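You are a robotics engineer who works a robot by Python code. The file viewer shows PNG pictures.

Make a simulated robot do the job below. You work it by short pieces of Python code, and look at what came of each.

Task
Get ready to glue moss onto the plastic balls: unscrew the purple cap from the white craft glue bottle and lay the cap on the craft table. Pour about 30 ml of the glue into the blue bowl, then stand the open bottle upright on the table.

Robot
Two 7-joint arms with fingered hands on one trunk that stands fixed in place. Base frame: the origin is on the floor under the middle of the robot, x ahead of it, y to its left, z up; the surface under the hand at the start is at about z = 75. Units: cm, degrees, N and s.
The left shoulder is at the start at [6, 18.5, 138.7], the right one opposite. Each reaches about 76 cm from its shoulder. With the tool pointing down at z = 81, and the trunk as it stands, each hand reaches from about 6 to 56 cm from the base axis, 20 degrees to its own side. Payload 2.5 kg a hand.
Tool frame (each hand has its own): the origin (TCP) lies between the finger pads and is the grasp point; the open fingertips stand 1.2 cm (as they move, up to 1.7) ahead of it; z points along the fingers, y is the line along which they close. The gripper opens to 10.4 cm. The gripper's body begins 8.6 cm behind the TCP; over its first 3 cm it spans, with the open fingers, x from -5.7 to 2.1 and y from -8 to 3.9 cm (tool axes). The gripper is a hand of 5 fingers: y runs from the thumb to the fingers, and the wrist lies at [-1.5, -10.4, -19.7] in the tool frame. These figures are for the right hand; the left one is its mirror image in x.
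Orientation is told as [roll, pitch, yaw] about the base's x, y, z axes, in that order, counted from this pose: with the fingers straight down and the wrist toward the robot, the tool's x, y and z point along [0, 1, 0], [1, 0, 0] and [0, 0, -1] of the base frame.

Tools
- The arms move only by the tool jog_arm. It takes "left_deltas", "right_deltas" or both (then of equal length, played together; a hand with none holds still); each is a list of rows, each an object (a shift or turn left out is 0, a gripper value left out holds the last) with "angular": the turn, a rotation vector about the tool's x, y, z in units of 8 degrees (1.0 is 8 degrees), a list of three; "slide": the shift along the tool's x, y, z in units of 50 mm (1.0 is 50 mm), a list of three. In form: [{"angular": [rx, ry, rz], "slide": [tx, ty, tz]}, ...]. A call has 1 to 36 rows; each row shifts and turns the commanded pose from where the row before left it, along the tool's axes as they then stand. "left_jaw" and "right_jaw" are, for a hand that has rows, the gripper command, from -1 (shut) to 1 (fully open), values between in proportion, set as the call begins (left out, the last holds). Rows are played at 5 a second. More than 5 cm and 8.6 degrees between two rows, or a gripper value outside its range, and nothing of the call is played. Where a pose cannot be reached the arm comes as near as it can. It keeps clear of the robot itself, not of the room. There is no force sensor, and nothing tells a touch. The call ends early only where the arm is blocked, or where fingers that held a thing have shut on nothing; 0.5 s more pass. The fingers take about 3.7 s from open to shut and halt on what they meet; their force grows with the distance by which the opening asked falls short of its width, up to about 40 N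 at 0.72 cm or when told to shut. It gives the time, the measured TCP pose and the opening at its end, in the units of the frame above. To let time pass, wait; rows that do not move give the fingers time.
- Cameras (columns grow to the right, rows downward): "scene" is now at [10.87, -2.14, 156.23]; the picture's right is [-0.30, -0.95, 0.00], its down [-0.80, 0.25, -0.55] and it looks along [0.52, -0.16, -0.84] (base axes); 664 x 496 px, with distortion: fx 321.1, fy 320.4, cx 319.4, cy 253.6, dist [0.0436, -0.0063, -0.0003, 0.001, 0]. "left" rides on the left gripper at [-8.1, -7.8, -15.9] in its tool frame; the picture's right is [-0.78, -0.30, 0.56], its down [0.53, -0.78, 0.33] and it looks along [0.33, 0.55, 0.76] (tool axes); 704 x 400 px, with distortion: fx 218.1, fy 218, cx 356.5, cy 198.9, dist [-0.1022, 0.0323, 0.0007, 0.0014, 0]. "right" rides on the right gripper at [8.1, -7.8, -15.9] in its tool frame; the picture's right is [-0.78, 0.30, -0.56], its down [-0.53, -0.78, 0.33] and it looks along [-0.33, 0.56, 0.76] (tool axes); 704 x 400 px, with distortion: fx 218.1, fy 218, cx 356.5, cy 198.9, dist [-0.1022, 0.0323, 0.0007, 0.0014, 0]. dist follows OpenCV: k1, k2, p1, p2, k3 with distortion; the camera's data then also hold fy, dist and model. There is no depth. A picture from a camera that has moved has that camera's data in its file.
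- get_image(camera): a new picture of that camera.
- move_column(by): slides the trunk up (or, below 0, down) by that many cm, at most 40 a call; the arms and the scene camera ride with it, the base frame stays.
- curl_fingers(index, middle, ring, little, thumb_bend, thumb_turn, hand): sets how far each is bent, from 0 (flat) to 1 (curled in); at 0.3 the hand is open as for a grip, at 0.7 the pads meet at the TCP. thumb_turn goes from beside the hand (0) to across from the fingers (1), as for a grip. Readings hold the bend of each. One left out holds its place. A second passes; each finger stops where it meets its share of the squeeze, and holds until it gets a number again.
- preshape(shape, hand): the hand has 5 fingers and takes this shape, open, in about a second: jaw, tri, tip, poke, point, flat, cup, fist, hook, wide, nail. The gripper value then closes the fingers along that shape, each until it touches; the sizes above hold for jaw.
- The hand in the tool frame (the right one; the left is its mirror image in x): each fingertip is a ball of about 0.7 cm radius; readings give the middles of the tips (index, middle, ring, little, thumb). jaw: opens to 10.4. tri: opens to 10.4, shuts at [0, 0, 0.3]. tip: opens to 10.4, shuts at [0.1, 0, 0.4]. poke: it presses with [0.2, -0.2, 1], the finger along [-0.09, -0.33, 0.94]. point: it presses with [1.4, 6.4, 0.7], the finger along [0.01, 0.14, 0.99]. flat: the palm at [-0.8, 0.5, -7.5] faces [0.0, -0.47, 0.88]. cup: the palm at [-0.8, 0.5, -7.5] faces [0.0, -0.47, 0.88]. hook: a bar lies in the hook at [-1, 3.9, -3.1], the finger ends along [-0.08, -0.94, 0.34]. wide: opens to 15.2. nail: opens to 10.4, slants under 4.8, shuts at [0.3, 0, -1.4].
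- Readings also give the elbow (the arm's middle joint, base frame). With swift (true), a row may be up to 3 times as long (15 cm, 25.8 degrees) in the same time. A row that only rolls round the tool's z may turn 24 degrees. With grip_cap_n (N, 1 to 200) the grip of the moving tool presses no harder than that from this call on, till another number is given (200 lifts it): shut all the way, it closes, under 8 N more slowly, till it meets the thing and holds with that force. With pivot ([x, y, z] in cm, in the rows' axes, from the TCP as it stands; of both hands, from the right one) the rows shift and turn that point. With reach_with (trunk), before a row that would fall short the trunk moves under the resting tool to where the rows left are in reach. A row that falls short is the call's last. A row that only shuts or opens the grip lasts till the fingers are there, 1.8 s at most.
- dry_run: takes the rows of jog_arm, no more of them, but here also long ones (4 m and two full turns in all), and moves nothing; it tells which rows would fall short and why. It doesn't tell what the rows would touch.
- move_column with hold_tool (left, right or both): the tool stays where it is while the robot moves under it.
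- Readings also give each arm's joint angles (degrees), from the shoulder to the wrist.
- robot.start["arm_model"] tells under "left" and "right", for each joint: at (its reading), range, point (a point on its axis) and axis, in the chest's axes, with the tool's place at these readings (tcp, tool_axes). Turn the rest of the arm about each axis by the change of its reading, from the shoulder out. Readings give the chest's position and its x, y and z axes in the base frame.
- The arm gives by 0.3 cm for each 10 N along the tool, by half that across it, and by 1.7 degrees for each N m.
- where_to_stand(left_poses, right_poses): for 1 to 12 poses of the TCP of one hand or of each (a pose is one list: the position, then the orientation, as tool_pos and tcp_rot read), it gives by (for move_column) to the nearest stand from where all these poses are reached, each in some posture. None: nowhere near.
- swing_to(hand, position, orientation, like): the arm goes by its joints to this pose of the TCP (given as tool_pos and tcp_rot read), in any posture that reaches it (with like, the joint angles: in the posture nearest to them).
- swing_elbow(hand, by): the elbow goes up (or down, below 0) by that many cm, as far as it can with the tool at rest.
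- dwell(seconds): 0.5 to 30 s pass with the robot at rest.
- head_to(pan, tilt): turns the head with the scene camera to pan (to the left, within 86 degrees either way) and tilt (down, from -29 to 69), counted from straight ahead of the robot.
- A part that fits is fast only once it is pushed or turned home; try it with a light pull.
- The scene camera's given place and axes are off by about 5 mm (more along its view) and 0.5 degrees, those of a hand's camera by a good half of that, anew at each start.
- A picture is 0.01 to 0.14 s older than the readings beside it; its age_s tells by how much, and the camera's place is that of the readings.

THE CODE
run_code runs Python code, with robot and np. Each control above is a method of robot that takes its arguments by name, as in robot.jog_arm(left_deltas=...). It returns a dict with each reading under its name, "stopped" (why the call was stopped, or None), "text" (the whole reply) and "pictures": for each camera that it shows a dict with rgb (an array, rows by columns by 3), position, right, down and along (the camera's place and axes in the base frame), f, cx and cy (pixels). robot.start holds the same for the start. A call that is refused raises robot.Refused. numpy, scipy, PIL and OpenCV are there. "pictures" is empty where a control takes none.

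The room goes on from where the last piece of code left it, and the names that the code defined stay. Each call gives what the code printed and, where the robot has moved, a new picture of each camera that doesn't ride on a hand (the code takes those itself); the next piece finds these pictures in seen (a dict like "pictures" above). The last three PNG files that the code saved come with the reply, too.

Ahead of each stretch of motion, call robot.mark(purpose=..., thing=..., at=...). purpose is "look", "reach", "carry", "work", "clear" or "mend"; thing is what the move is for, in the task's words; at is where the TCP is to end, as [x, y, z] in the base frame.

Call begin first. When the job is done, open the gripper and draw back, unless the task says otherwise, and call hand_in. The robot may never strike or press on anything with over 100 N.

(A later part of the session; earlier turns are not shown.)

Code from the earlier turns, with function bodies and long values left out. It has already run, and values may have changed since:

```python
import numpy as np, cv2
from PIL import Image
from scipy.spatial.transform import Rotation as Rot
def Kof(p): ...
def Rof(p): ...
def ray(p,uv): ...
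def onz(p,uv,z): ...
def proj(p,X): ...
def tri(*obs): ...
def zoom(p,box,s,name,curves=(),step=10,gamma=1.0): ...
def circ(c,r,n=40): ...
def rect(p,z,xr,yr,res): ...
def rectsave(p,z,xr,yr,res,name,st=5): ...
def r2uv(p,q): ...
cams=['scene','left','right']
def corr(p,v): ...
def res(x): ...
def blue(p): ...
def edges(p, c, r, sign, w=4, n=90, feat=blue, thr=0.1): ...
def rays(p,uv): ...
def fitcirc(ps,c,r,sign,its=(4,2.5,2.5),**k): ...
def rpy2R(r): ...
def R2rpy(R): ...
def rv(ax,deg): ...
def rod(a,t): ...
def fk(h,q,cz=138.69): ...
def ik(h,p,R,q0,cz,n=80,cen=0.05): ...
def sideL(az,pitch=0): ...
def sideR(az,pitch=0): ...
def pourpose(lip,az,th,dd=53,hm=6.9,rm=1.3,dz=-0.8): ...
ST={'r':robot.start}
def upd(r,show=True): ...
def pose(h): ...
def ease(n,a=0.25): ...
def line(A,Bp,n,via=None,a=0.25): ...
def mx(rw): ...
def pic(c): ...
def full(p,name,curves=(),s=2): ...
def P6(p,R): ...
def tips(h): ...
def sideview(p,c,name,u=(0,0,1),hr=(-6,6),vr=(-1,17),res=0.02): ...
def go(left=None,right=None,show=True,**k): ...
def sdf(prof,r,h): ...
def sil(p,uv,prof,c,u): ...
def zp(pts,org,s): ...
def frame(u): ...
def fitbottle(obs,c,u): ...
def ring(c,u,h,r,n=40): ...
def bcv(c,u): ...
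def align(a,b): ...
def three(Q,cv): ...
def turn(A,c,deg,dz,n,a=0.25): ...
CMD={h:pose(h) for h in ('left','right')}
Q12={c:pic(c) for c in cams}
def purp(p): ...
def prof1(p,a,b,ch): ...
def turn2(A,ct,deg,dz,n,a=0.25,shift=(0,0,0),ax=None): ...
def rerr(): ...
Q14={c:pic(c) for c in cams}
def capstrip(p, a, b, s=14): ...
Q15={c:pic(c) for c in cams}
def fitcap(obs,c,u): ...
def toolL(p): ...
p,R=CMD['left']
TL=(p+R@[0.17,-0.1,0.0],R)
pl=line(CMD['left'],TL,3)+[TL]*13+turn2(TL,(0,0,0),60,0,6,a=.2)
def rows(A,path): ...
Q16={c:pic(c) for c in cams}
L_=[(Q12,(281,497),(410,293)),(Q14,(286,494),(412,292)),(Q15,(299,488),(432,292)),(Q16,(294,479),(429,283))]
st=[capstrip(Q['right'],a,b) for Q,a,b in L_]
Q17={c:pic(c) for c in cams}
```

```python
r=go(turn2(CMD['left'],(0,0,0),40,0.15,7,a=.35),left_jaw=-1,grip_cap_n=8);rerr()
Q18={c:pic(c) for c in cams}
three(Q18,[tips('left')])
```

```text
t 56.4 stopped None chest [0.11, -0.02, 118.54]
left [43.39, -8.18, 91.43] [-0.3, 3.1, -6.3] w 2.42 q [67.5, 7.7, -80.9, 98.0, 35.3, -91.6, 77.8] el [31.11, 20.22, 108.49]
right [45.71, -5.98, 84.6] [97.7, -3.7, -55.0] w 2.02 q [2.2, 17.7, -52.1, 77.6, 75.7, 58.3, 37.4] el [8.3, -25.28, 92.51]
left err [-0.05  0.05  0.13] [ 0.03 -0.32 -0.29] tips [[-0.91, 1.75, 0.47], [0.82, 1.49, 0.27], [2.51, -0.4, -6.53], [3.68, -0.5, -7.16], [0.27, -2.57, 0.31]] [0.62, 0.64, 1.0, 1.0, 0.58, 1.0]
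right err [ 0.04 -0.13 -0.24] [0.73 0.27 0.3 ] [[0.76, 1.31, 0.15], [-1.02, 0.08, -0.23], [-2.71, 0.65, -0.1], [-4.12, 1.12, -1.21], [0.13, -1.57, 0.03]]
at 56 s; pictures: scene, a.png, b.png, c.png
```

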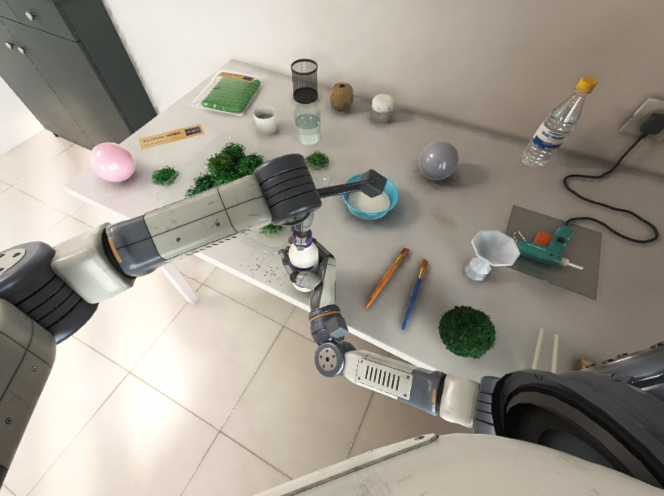

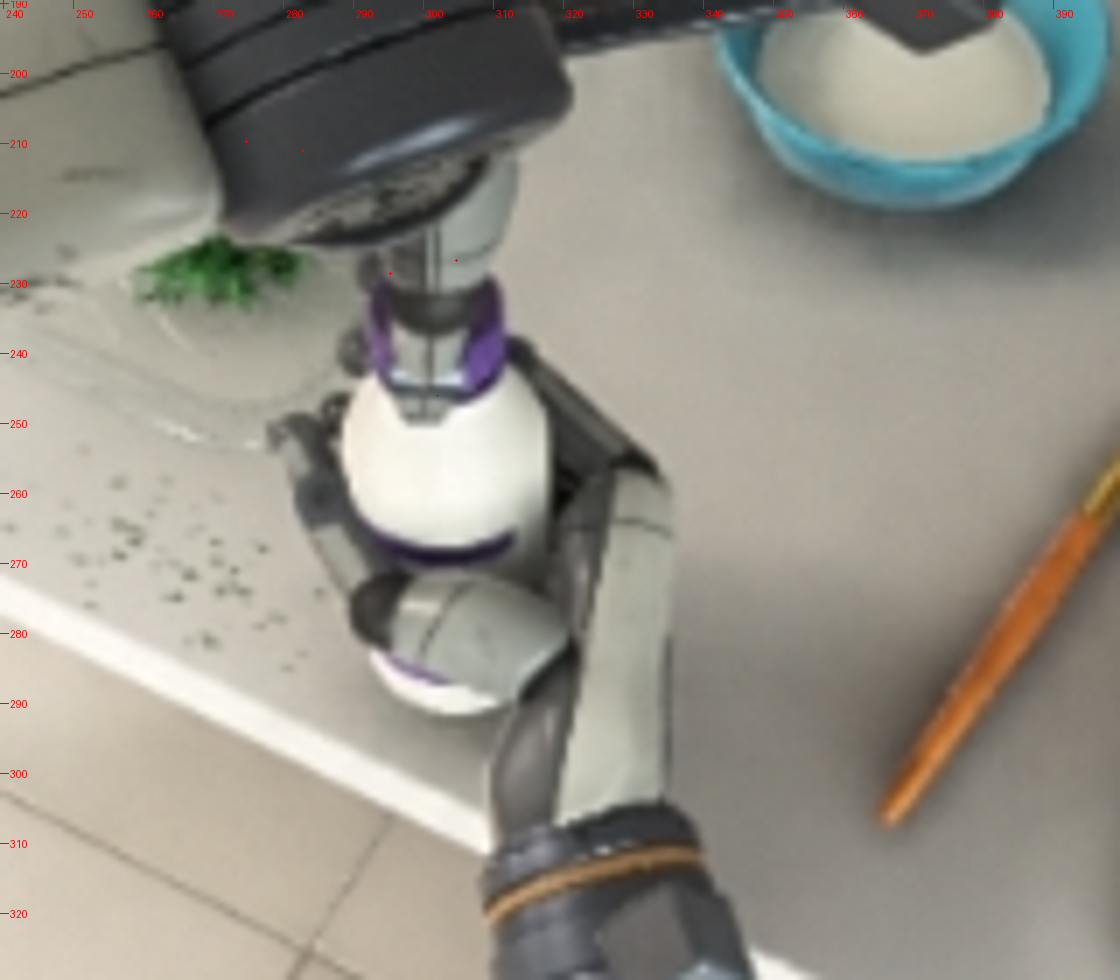

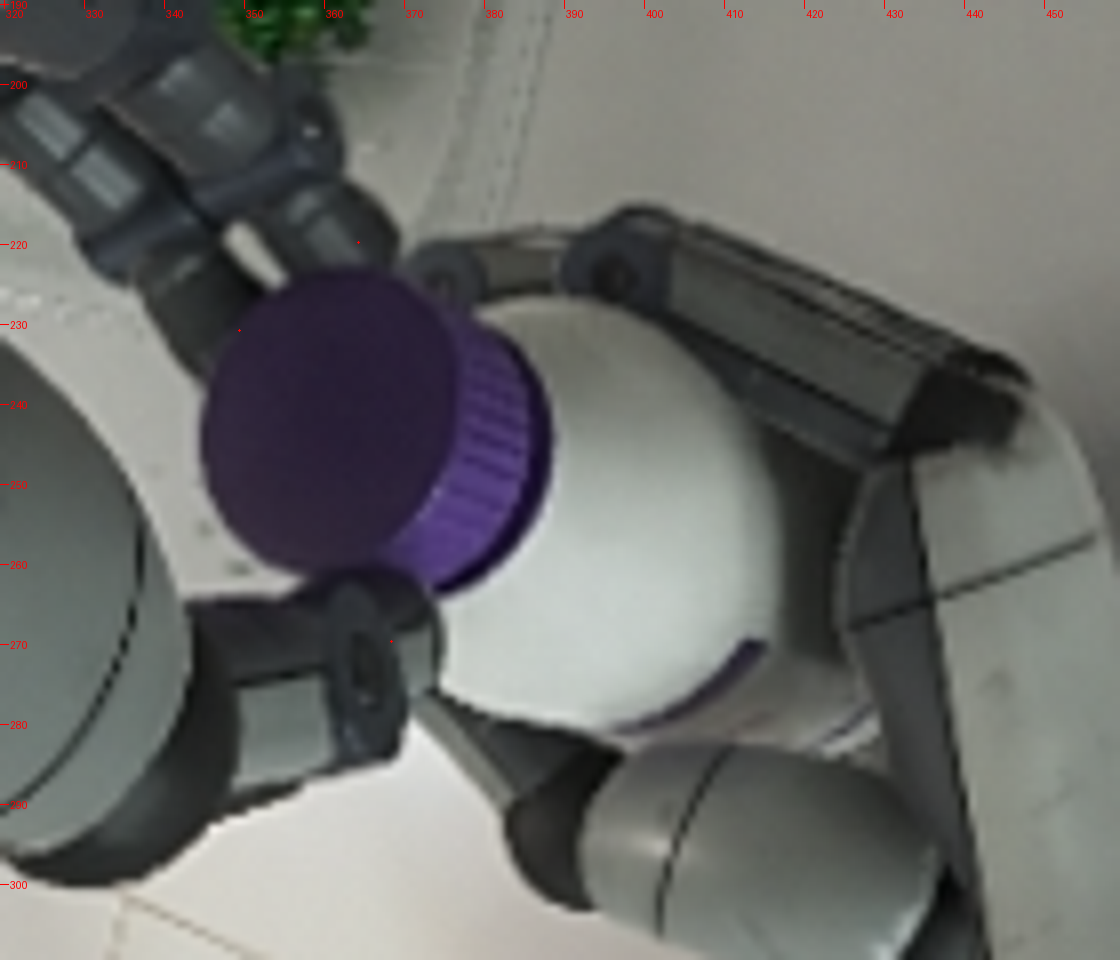

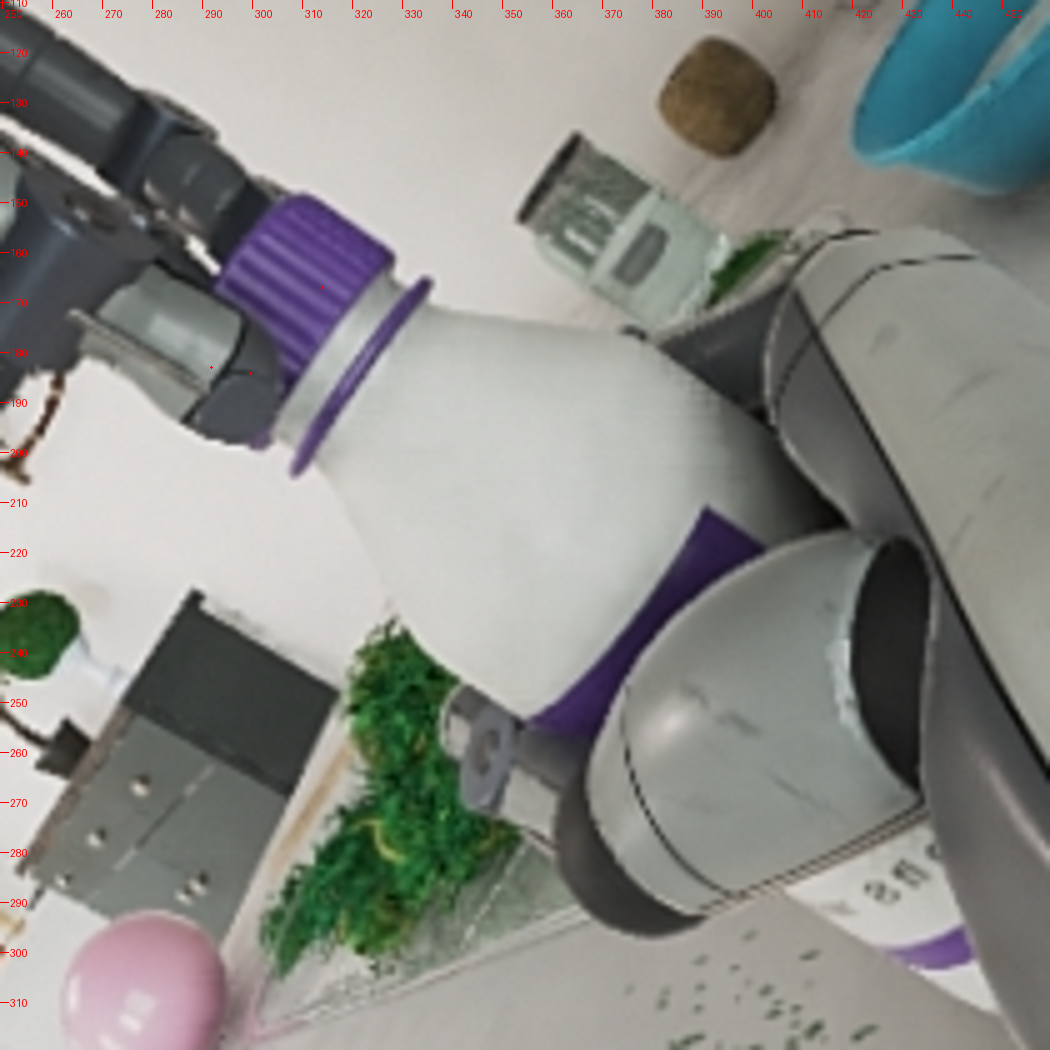

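```python
pl=turn2(CMD['left'],(-.25,-.25,0),56,0.12,9,a=.22)
d=robot.dry_run(left_deltas=rows(CMD['left'],pl));print(d['text'],mx(rows(CMD['left'],pl)))
if d['text'].startswith('every'): r=go(pl);rerr()
Q19={c:pic(c) for c in cams}
three(Q19,[tips('left')])
```

```text
every row is in reach
left fingertips at the last pose, as now bent (base frame): [[44.9, -7.4, 91.0], [43.4, -6.3, 91.2], [41.3, -6.8, 98.1], [40.3, -6.1, 98.7], [41.2, -9.8, 91.3]] (np.float64(0.05207146891532829), np.float64(7.977208))
t 58.5 stopped None chest [-0.02, 0.08, 118.66]
left [42.98, -8.07, 91.48] [2.8, 2.0, 49.7] w 2.3 q [75.2, -13.2, -88.1, 69.5, 48.5, -114.3, 125.5] el [31.13, 10.22, 112.28]
right [45.71, -5.96, 84.65] [97.5, -3.7, -55.0] w 2.02 q [2.2, 17.7, -52.2, 77.6, 75.7, 58.2, 37.5] el [8.33, -25.04, 92.78]
left err [-0.16  0.03  0.04] [ 0.27 -0.   -0.36] tips [[-0.8, 1.87, 0.44], [0.9, 1.49, 0.4], [2.51, -0.4, -6.53], [3.68, -0.5, -7.16], [0.04, -2.38, 0.32]] [0.61, 0.64, 1.0, 1.0, 0.58, 1.0]
right err [ 0.04 -0.11 -0.19] [0.62 0.44 0.29] [[0.5, 1.23, 0.22], [-1.02, 0.08, -0.23], [-2.71, 0.65, -0.1], [-4.23, 1.03, -1.39], [-0.01, -1.64, 0.06]]
at 59 s; pictures: scene, a.png, b.png, c.png
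```

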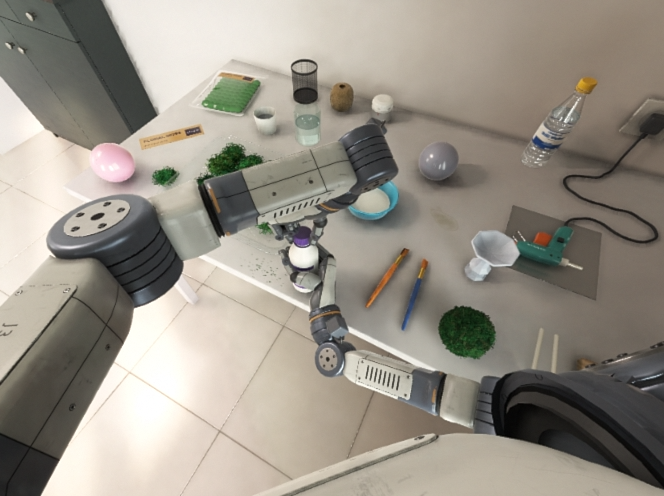

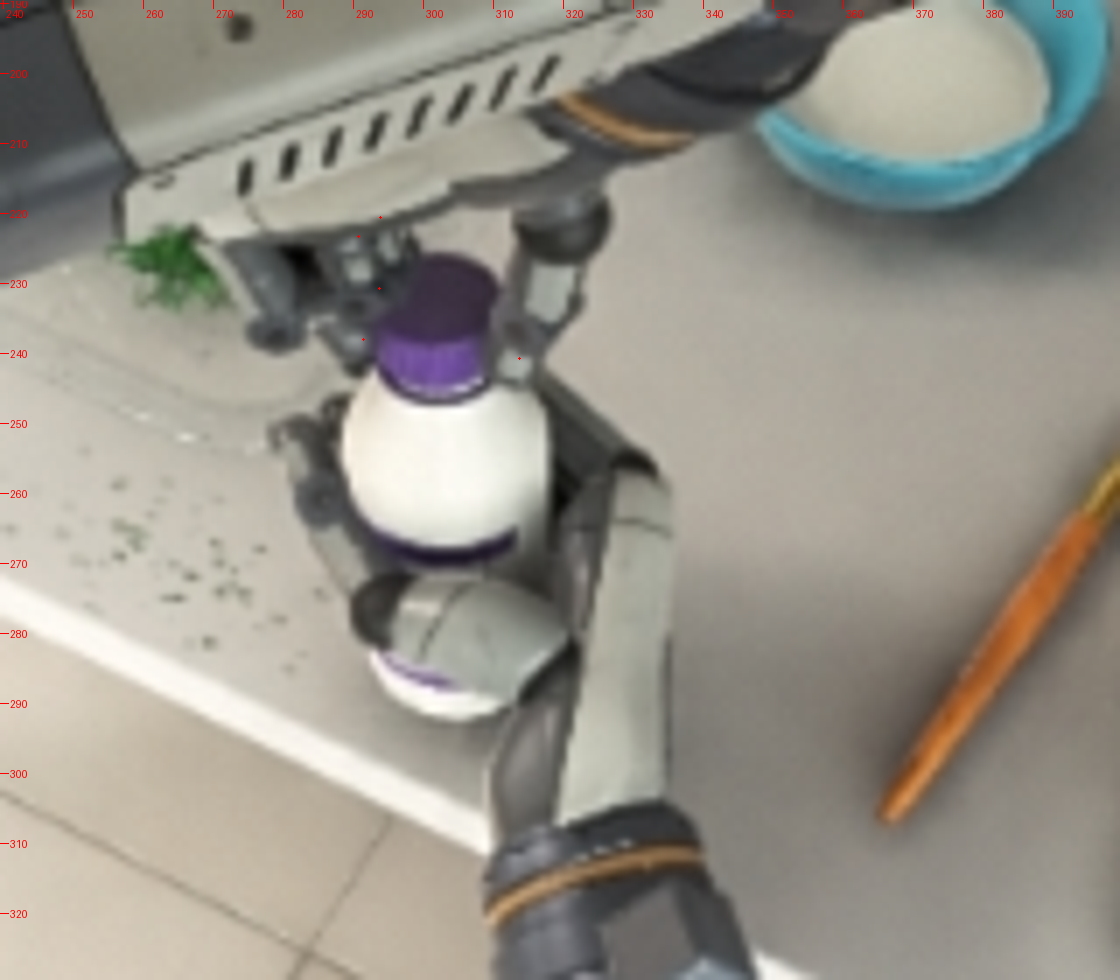

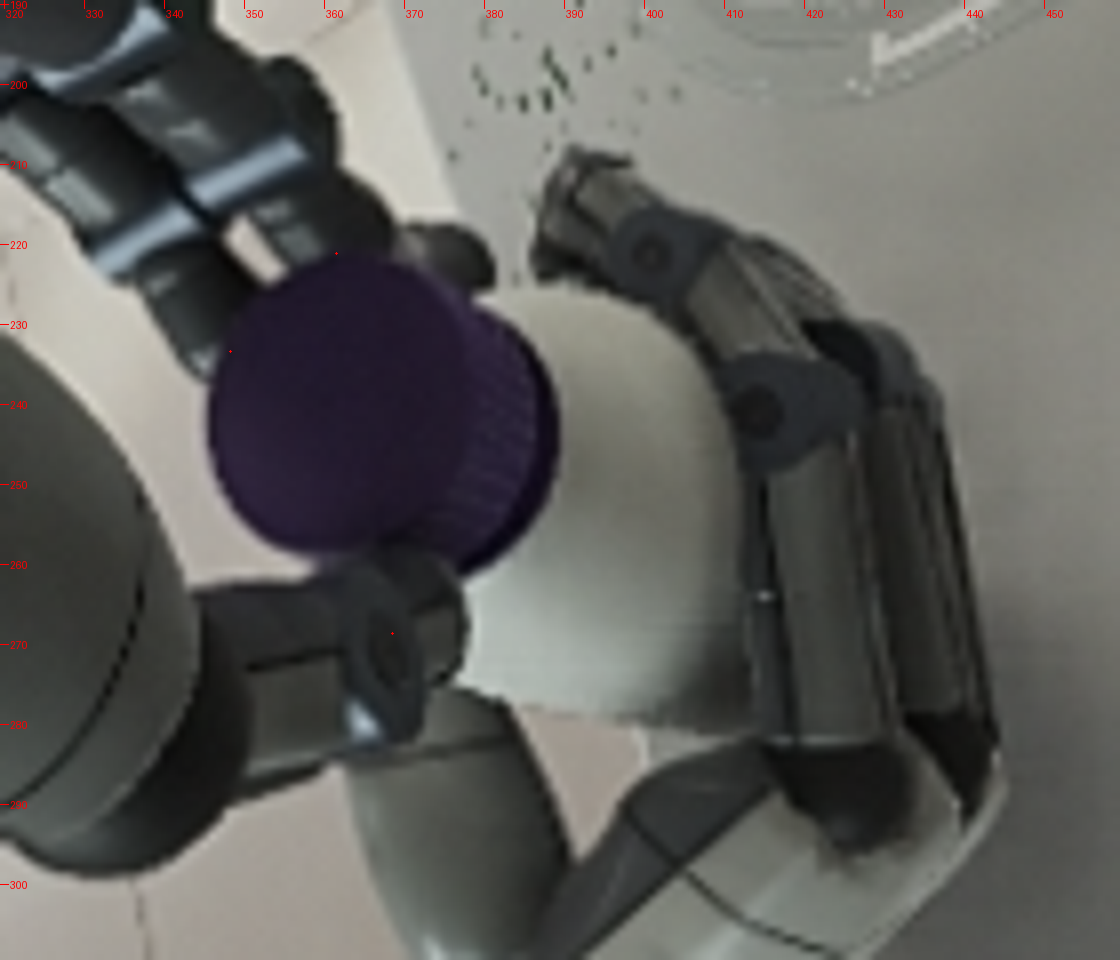

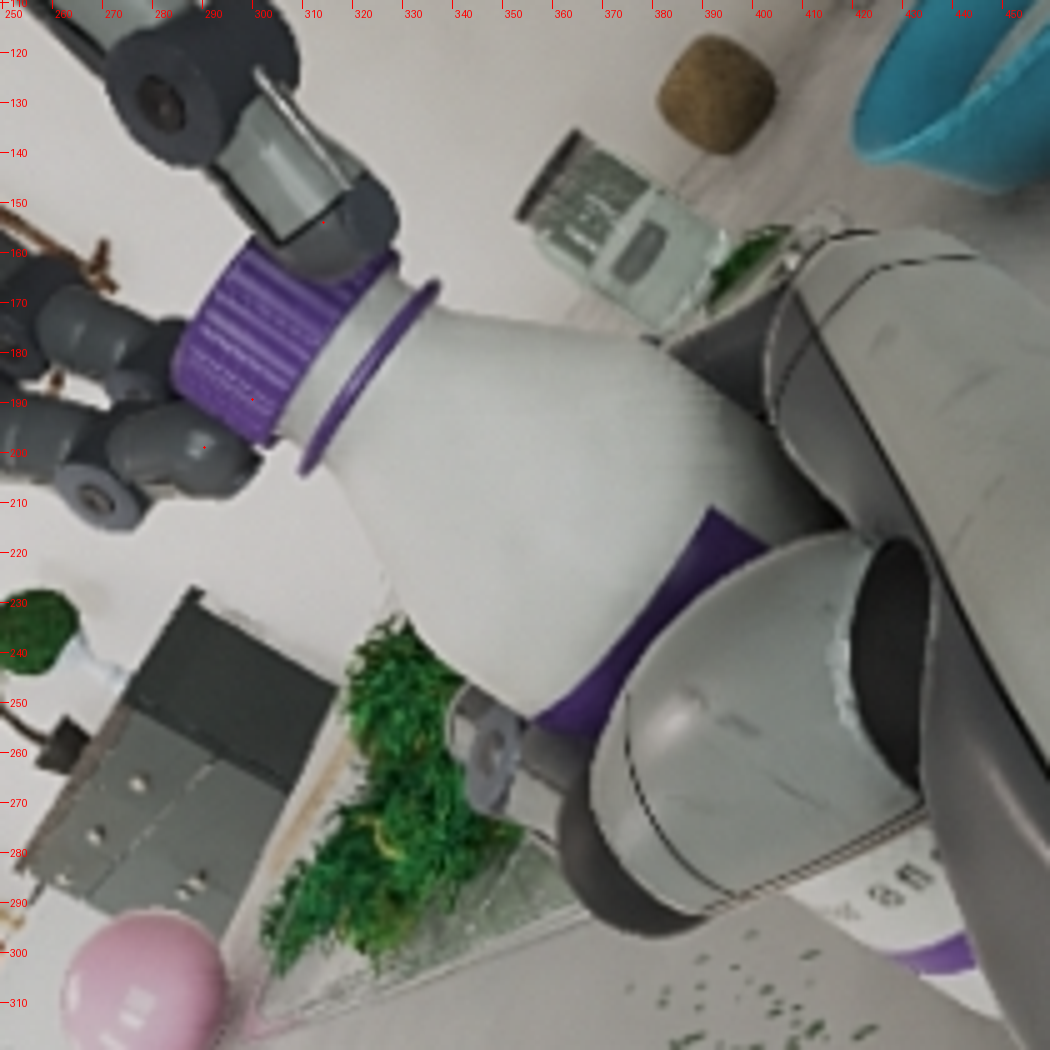

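```python
p,R=CMD['left'];A1=(p+R@[-.3,-.2,0.05]+[-.08,0,0],R)
robot.mark(purpose='reach',thing='purple cap',at=A1[0].tolist())
pl=line(CMD['left'],A1,3)+turn2(A1,(0,0,0),-180,0,13)
d=robot.dry_run(left_deltas=rows(CMD['left'],pl));print(d['text'],mx(rows(CMD['left'],pl)))
if d['text'].startswith('every'): r=go(pl,left_jaw=-0.08);rerr()
Q20={c:pic(c) for c in cams}
three(Q20,[tips('left')])
```

```text
every row is in reach
left fingertips at the last pose, as now bent (base frame): [[41.3, -9.2, 91.1], [42.8, -10.2, 91.0], [45.6, -9.7, 97.8], [46.7, -10.4, 98.3], [44.7, -6.6, 91.0]] (np.float64(0.15600541833538986), np.float64(18.461536))
t 62.3 stopped None chest [-0.07, -0.0, 118.78]
left [43.24, -8.39, 91.51] [-2.7, -2.1, -130.3] w 4.91 q [78.2, -2.4, -84.8, 42.5, 117.0, -85.4, -88.0] el [32.43, 15.52, 113.44]
right [45.74, -5.94, 84.79] [97.7, -4.0, -55.2] w 2.02 q [2.2, 17.5, -52.2, 77.6, 75.5, 58.5, 37.1] el [8.08, -25.35, 92.58]
left err [0.08 0.05 0.13] [ 0.13 -0.02 -0.35] tips [[-0.86, 3.12, 0.39], [0.92, 3.08, 0.4], [2.5, -0.7, -5.46], [3.61, -0.81, -6.19], [0.04, -3.23, 0.33]] [0.51, 0.52, 0.95, 0.96, 0.52, 1.0]
right err [ 0.07 -0.09 -0.05] [0.48 0.1  0.1 ] [[0.56, 1.25, 0.12], [-1.02, 0.08, -0.23], [-2.71, 0.65, -0.1], [-4.43, 1.27, -1.31], [-0.07, -1.65, -0.01]]
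at 62 s; pictures: scene, a.png, b.png, c.png
```

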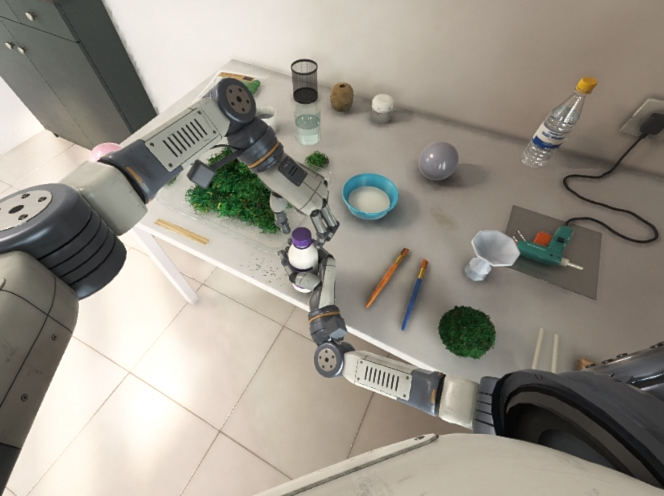

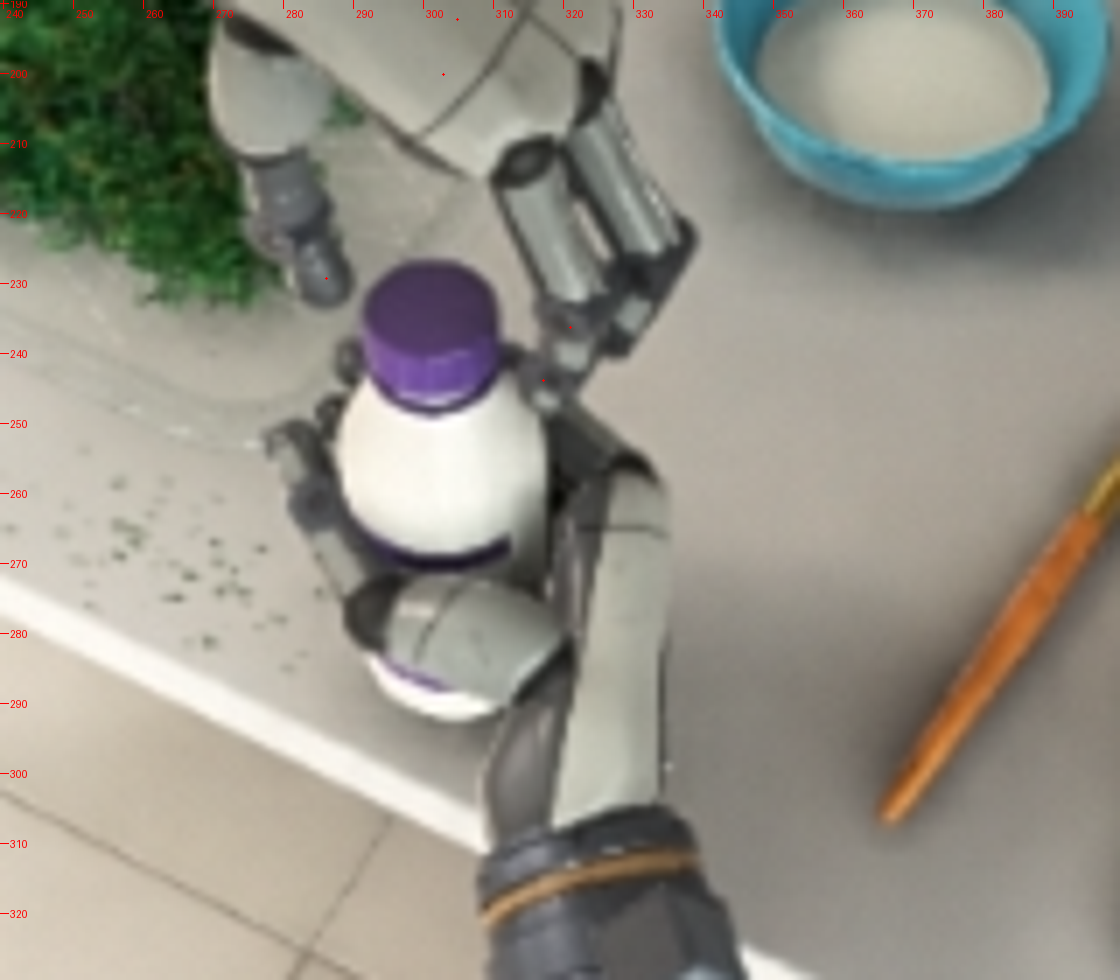

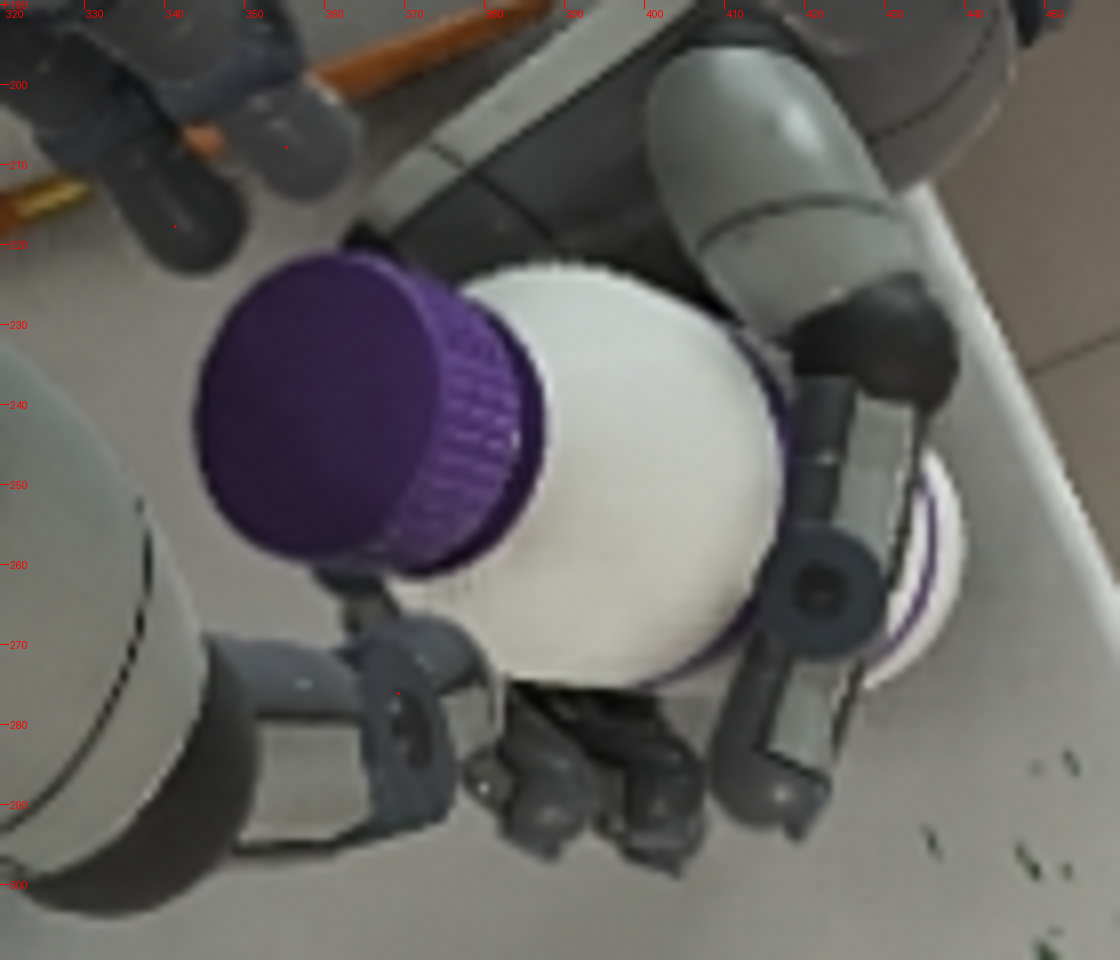

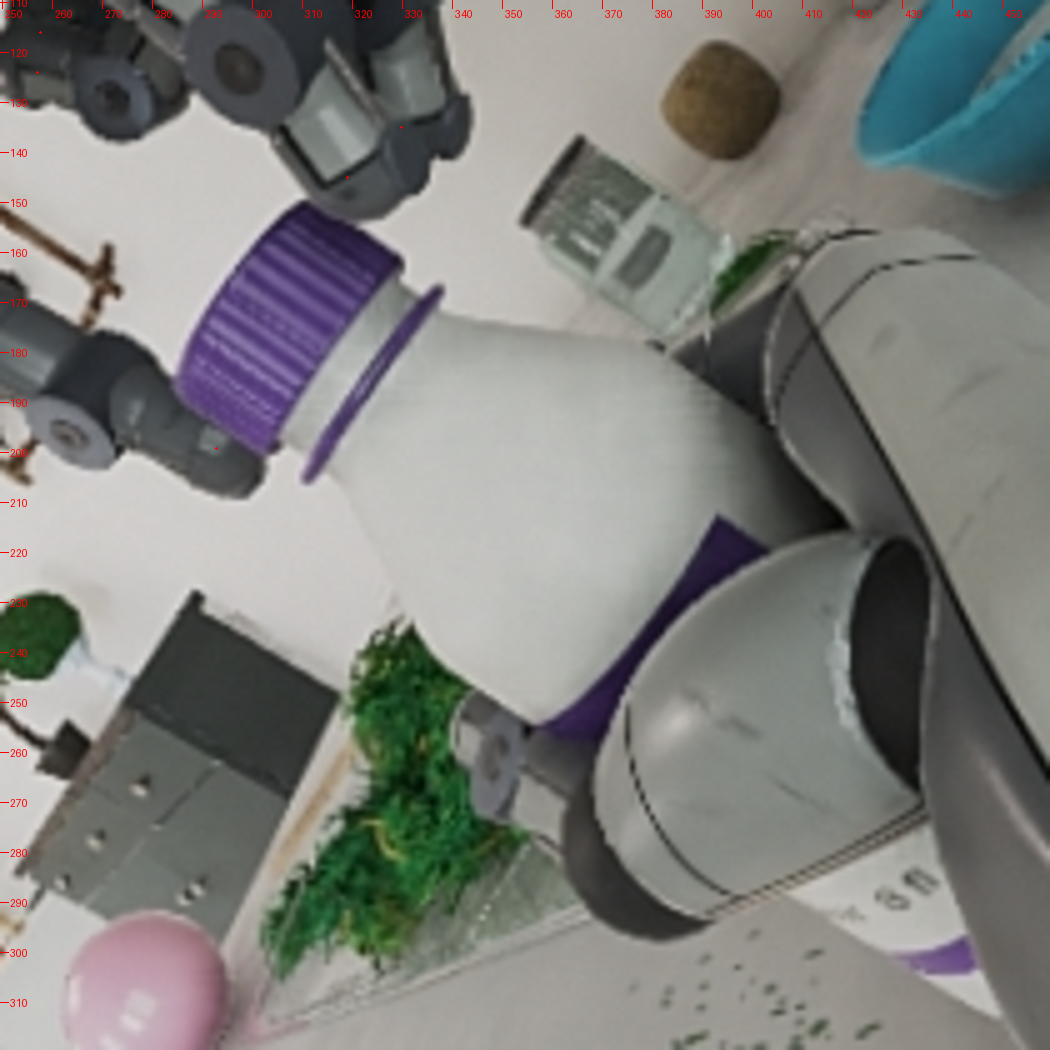

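```python
def stroke(A,deg=178,lift=0.45):
    st=np.array([4,8,12,15,15,15,15,15,15,15,15,12,8.4,7,4.5,2.1]);st*=deg/st.sum();dz=np.zeros(len(st));dz[0]=dz[1]=0.1;dz[-4:]=0.2;dz*=lift
    out=[];p,R=A
    for a,z in zip(st,dz):
        p=p-R[:,2]*z;R=R@rv([0,0,1],-a);out.append((p,R))
    return out
p,R=CMD['left'];A1=(p+R@[-.12,0,0.1],R)
robot.mark(purpose='work',thing='purple cap',at=(A1[0]+[0,0,.45]).tolist())
r=go(line(CMD['left'],A1,3)+[A1]+stroke(A1),left_jaw=-1,grip_cap_n=8);rerr()
Q21={c:pic(c) for c in cams}
three(Q21,[tips('left')])
```

```text
t 68.0 stopped None chest [0.03, 0.03, 118.65]
left [42.88, -8.38, 91.64] [2.4, 2.2, 48.1] w 2.68 q [80.2, -12.8, -93.5, 71.1, 56.2, -110.4, 128.0] el [31.55, 10.43, 114.09]
right [45.79, -5.94, 84.88] [97.6, -3.6, -55.1] w 2.02 q [2.2, 17.9, -52.0, 78.2, 76.0, 58.0, 37.1] el [8.0, -25.22, 92.53]
left err [-0.21 -0.01 -0.1 ] [-0.03 -0.18  0.05] tips [[-0.97, 2.09, 0.44], [0.87, 1.79, 0.44], [2.52, -0.37, -6.63], [3.63, -0.47, -7.02], [0.11, -2.15, 0.22]] [0.59, 0.62, 1.0, 1.0, 0.59, 1.0]
right err [ 0.12 -0.09  0.04] [0.76 0.41 0.2 ] [[0.78, 1.36, 0.22], [-1.04, 0.15, -0.2], [-2.71, 0.65, -0.1], [-4.07, 1.06, -1.36], [0.0, -1.56, 0.02]]
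at 68 s; pictures: scene, a.png, b.png, c.png
```

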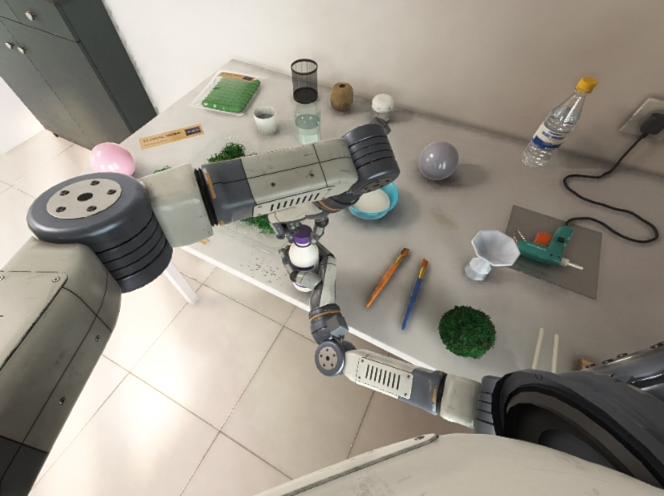

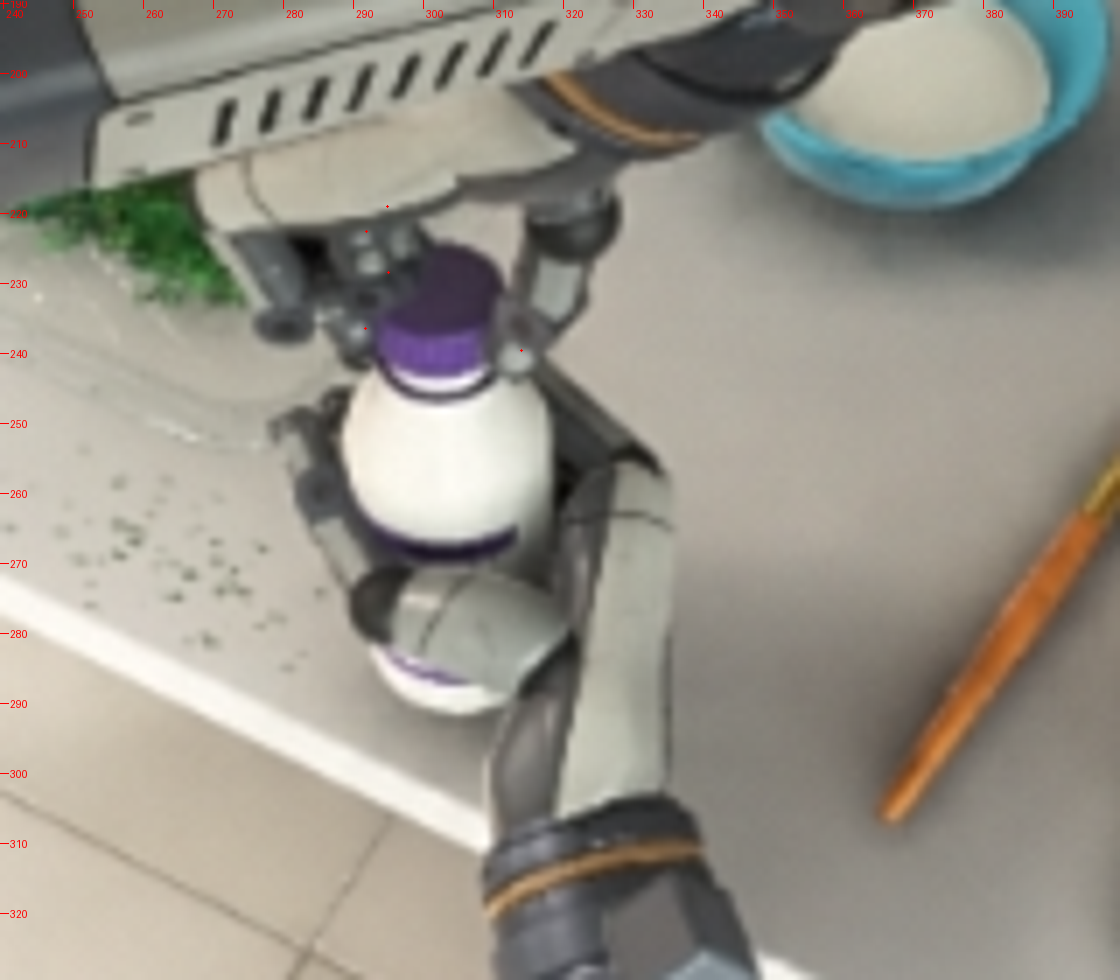

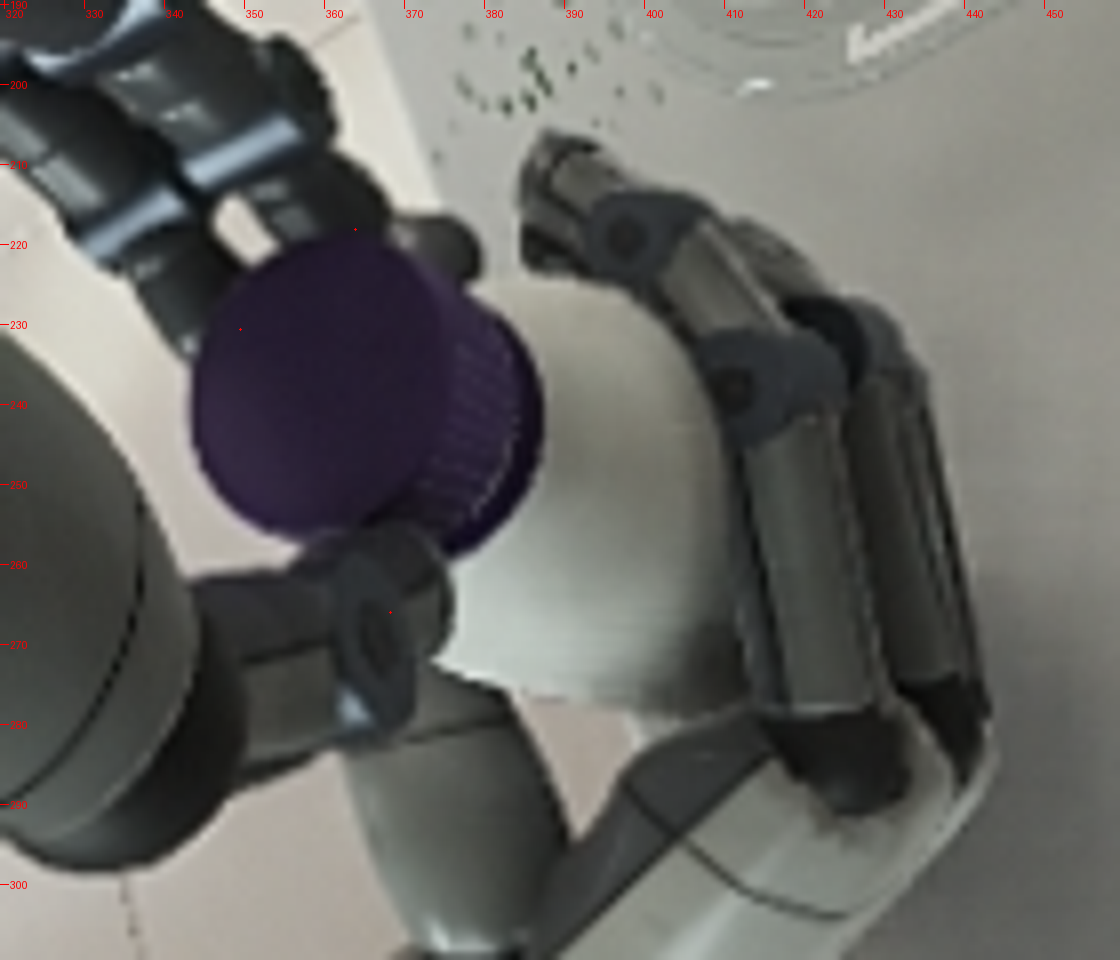

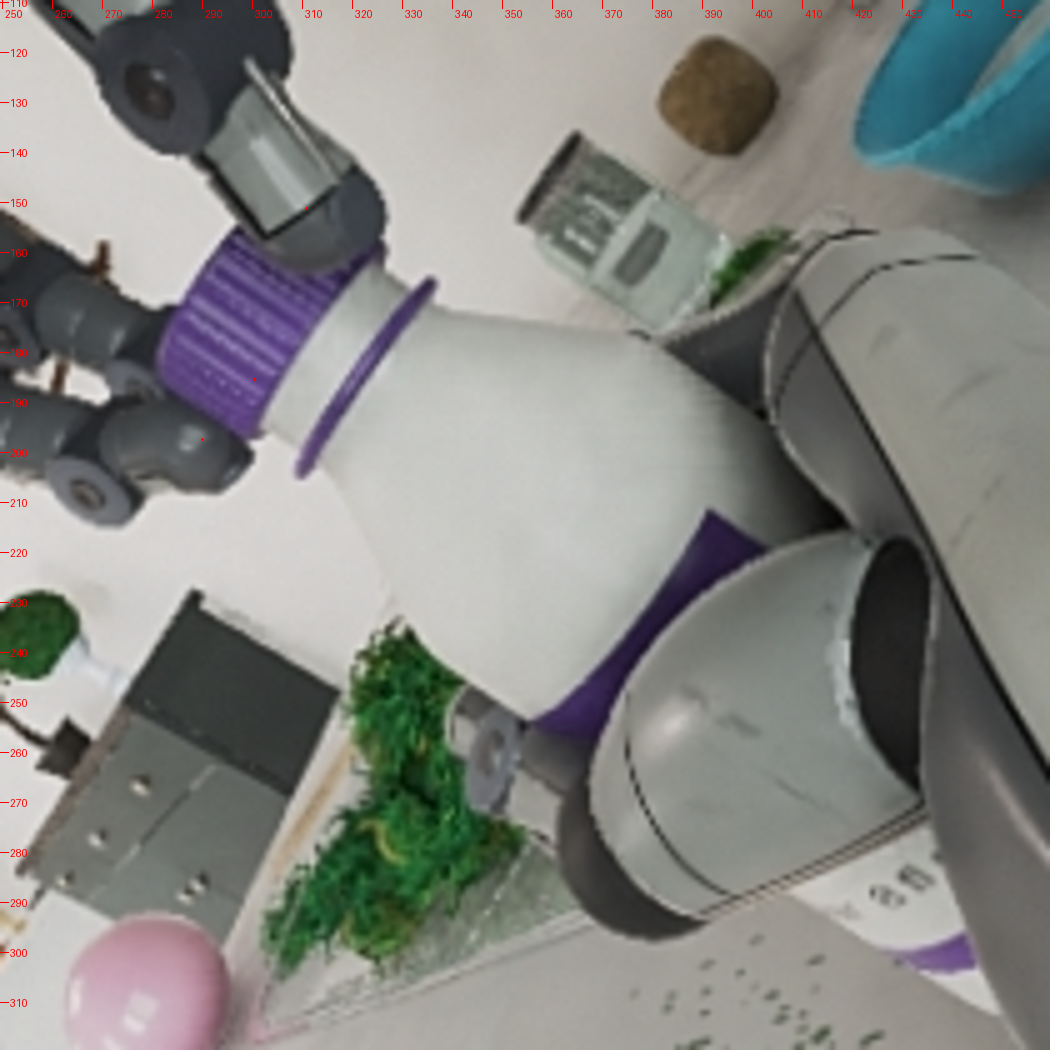

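```python
p,R=CMD['left'];A1=(p+R@[0,0,-0.35],R)
r=go(line(CMD['left'],A1,2));rerr()
Q22={c:pic(c) for c in cams}
ims=[zoom(Q['right'],(255,125,360,225),7,'a.png',step=0) for Q in (Q21,Q22)]
Image.fromarray(np.hstack([np.array(i) for i in ims])).save('a.png')
```

```text
t 68.9 stopped None chest [0.03, 0.03, 118.65]
left [43.04, -8.4, 91.97] [2.5, 2.2, 47.9] w 2.68 q [80.5, -12.9, -93.2, 70.9, 56.3, -110.5, 127.5] el [31.44, 10.44, 114.35]
right [45.82, -5.92, 84.9] [97.6, -3.6, -55.1] w 2.02 q [2.2, 17.8, -51.9, 78.2, 76.0, 57.9, 37.0] el [8.0, -25.22, 92.53]
left err [-0.07 -0.03 -0.11] [ 0.04 -0.1  -0.15] tips [[-0.97, 2.09, 0.44], [0.87, 1.79, 0.44], [2.52, -0.37, -6.63], [3.63, -0.47, -7.02], [0.11, -2.15, 0.22]] [0.59, 0.62, 1.0, 1.0, 0.59, 1.0]
right err [ 0.15 -0.07  0.06] [0.76 0.41 0.2 ] [[0.64, 1.28, 0.12], [-1.04, 0.15, -0.2], [-2.71, 0.65, -0.1], [-4.15, 1.01, -1.41], [-0.02, -1.55, -0.02]]
at 69 s; pictures: scene, a.png
```

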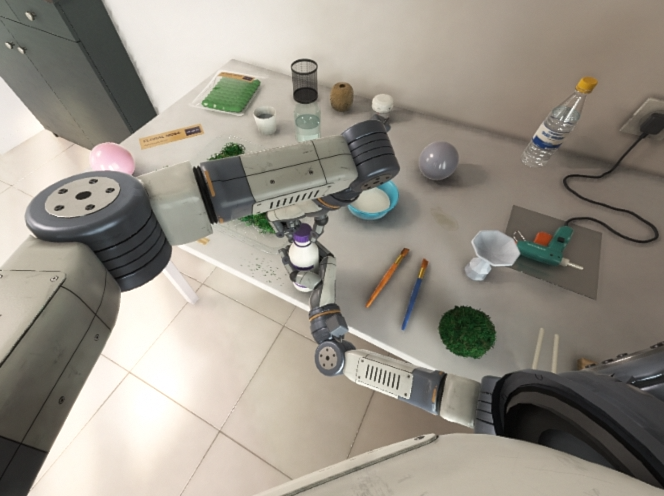

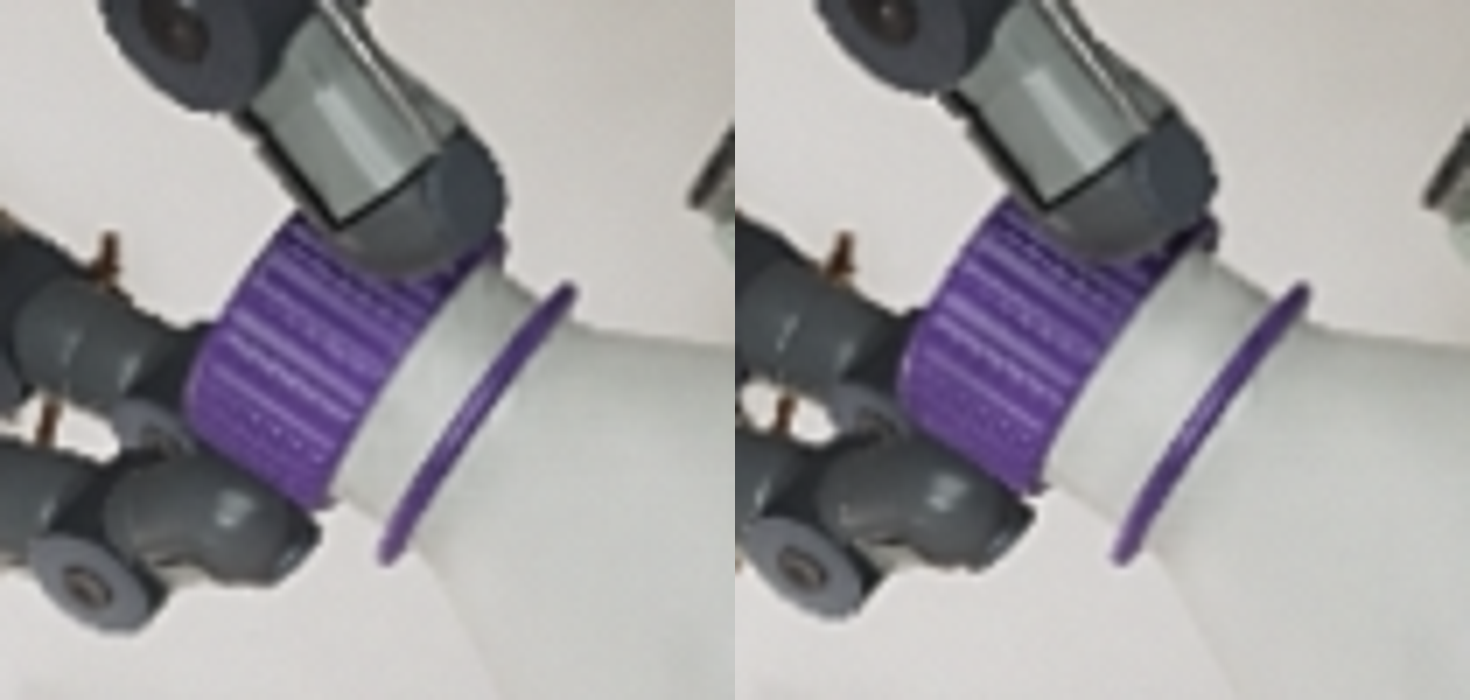

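```python
p,R=CMD['left'];A1=(p+R@[0,0,-1.6],R)
CAPXY=np.array([52,-14.0])
A2=(p+[3.0,0,7.5],rpy2R([0,0,22]))
pl=[(p+R@[0,0,-z],R) for z in (0.3,0.8,1.6)]
w=Rot.from_matrix(A2[1]@R.T).as_rotvec()
for s in (0.16,0.38,0.62,0.84,1): pl.append(((1-s)**2*A1[0]+2*s*(1-s)*(A1[0]+[0,0,4])+s*s*A2[0],Rot.from_rotvec(w*s).as_matrix()@R))
robot.mark(purpose='carry',thing='purple cap',at=[*CAPXY,76.2])
r=go(pl);rerr()
Q23={c:pic(c) for c in cams}
zoom(Q23['scene'],(260,190,360,300),9,'a.png',gamma=2)
zoom(Q23['left'],(320,190,480,350),7,'b.png',gamma=1.5);zoom(Q23['right'],(250,110,460,320),5,'c.png',gamma=2)
```

```text
t 71.0 stopped None chest [0.09, -0.05, 118.75]
left [46.11, -8.4, 99.69] [0.0, -0.2, 21.7] w 2.58 q [90.9, -3.0, -89.8, 85.0, 55.3, -101.9, 105.8] el [32.88, 15.26, 119.33]
right [45.66, -5.8, 84.84] [97.7, -4.0, -55.3] w 2.07 q [2.3, 17.4, -52.3, 77.2, 75.3, 58.7, 37.4] el [8.2, -25.1, 92.76]
left err [-0.   -0.03  0.11] [ 0.07 -0.19 -0.3 ] tips [[-0.97, 2.09, 0.44], [0.83, 1.8, 0.37], [2.52, -0.37, -6.63], [3.63, -0.47, -7.02], [0.01, -2.22, 0.24]] [0.59, 0.62, 1.0, 1.0, 0.59, 1.0]
right err [-0.01  0.05  0.  ] [0.48 0.1  0.  ] [[0.58, 1.15, 0.13], [-1.04, 0.15, -0.2], [-2.71, 0.65, -0.1], [-4.25, 1.0, -1.38], [0.12, -1.6, -0.01]]
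at 71 s; pictures: scene, a.png, b.png, c.png
```

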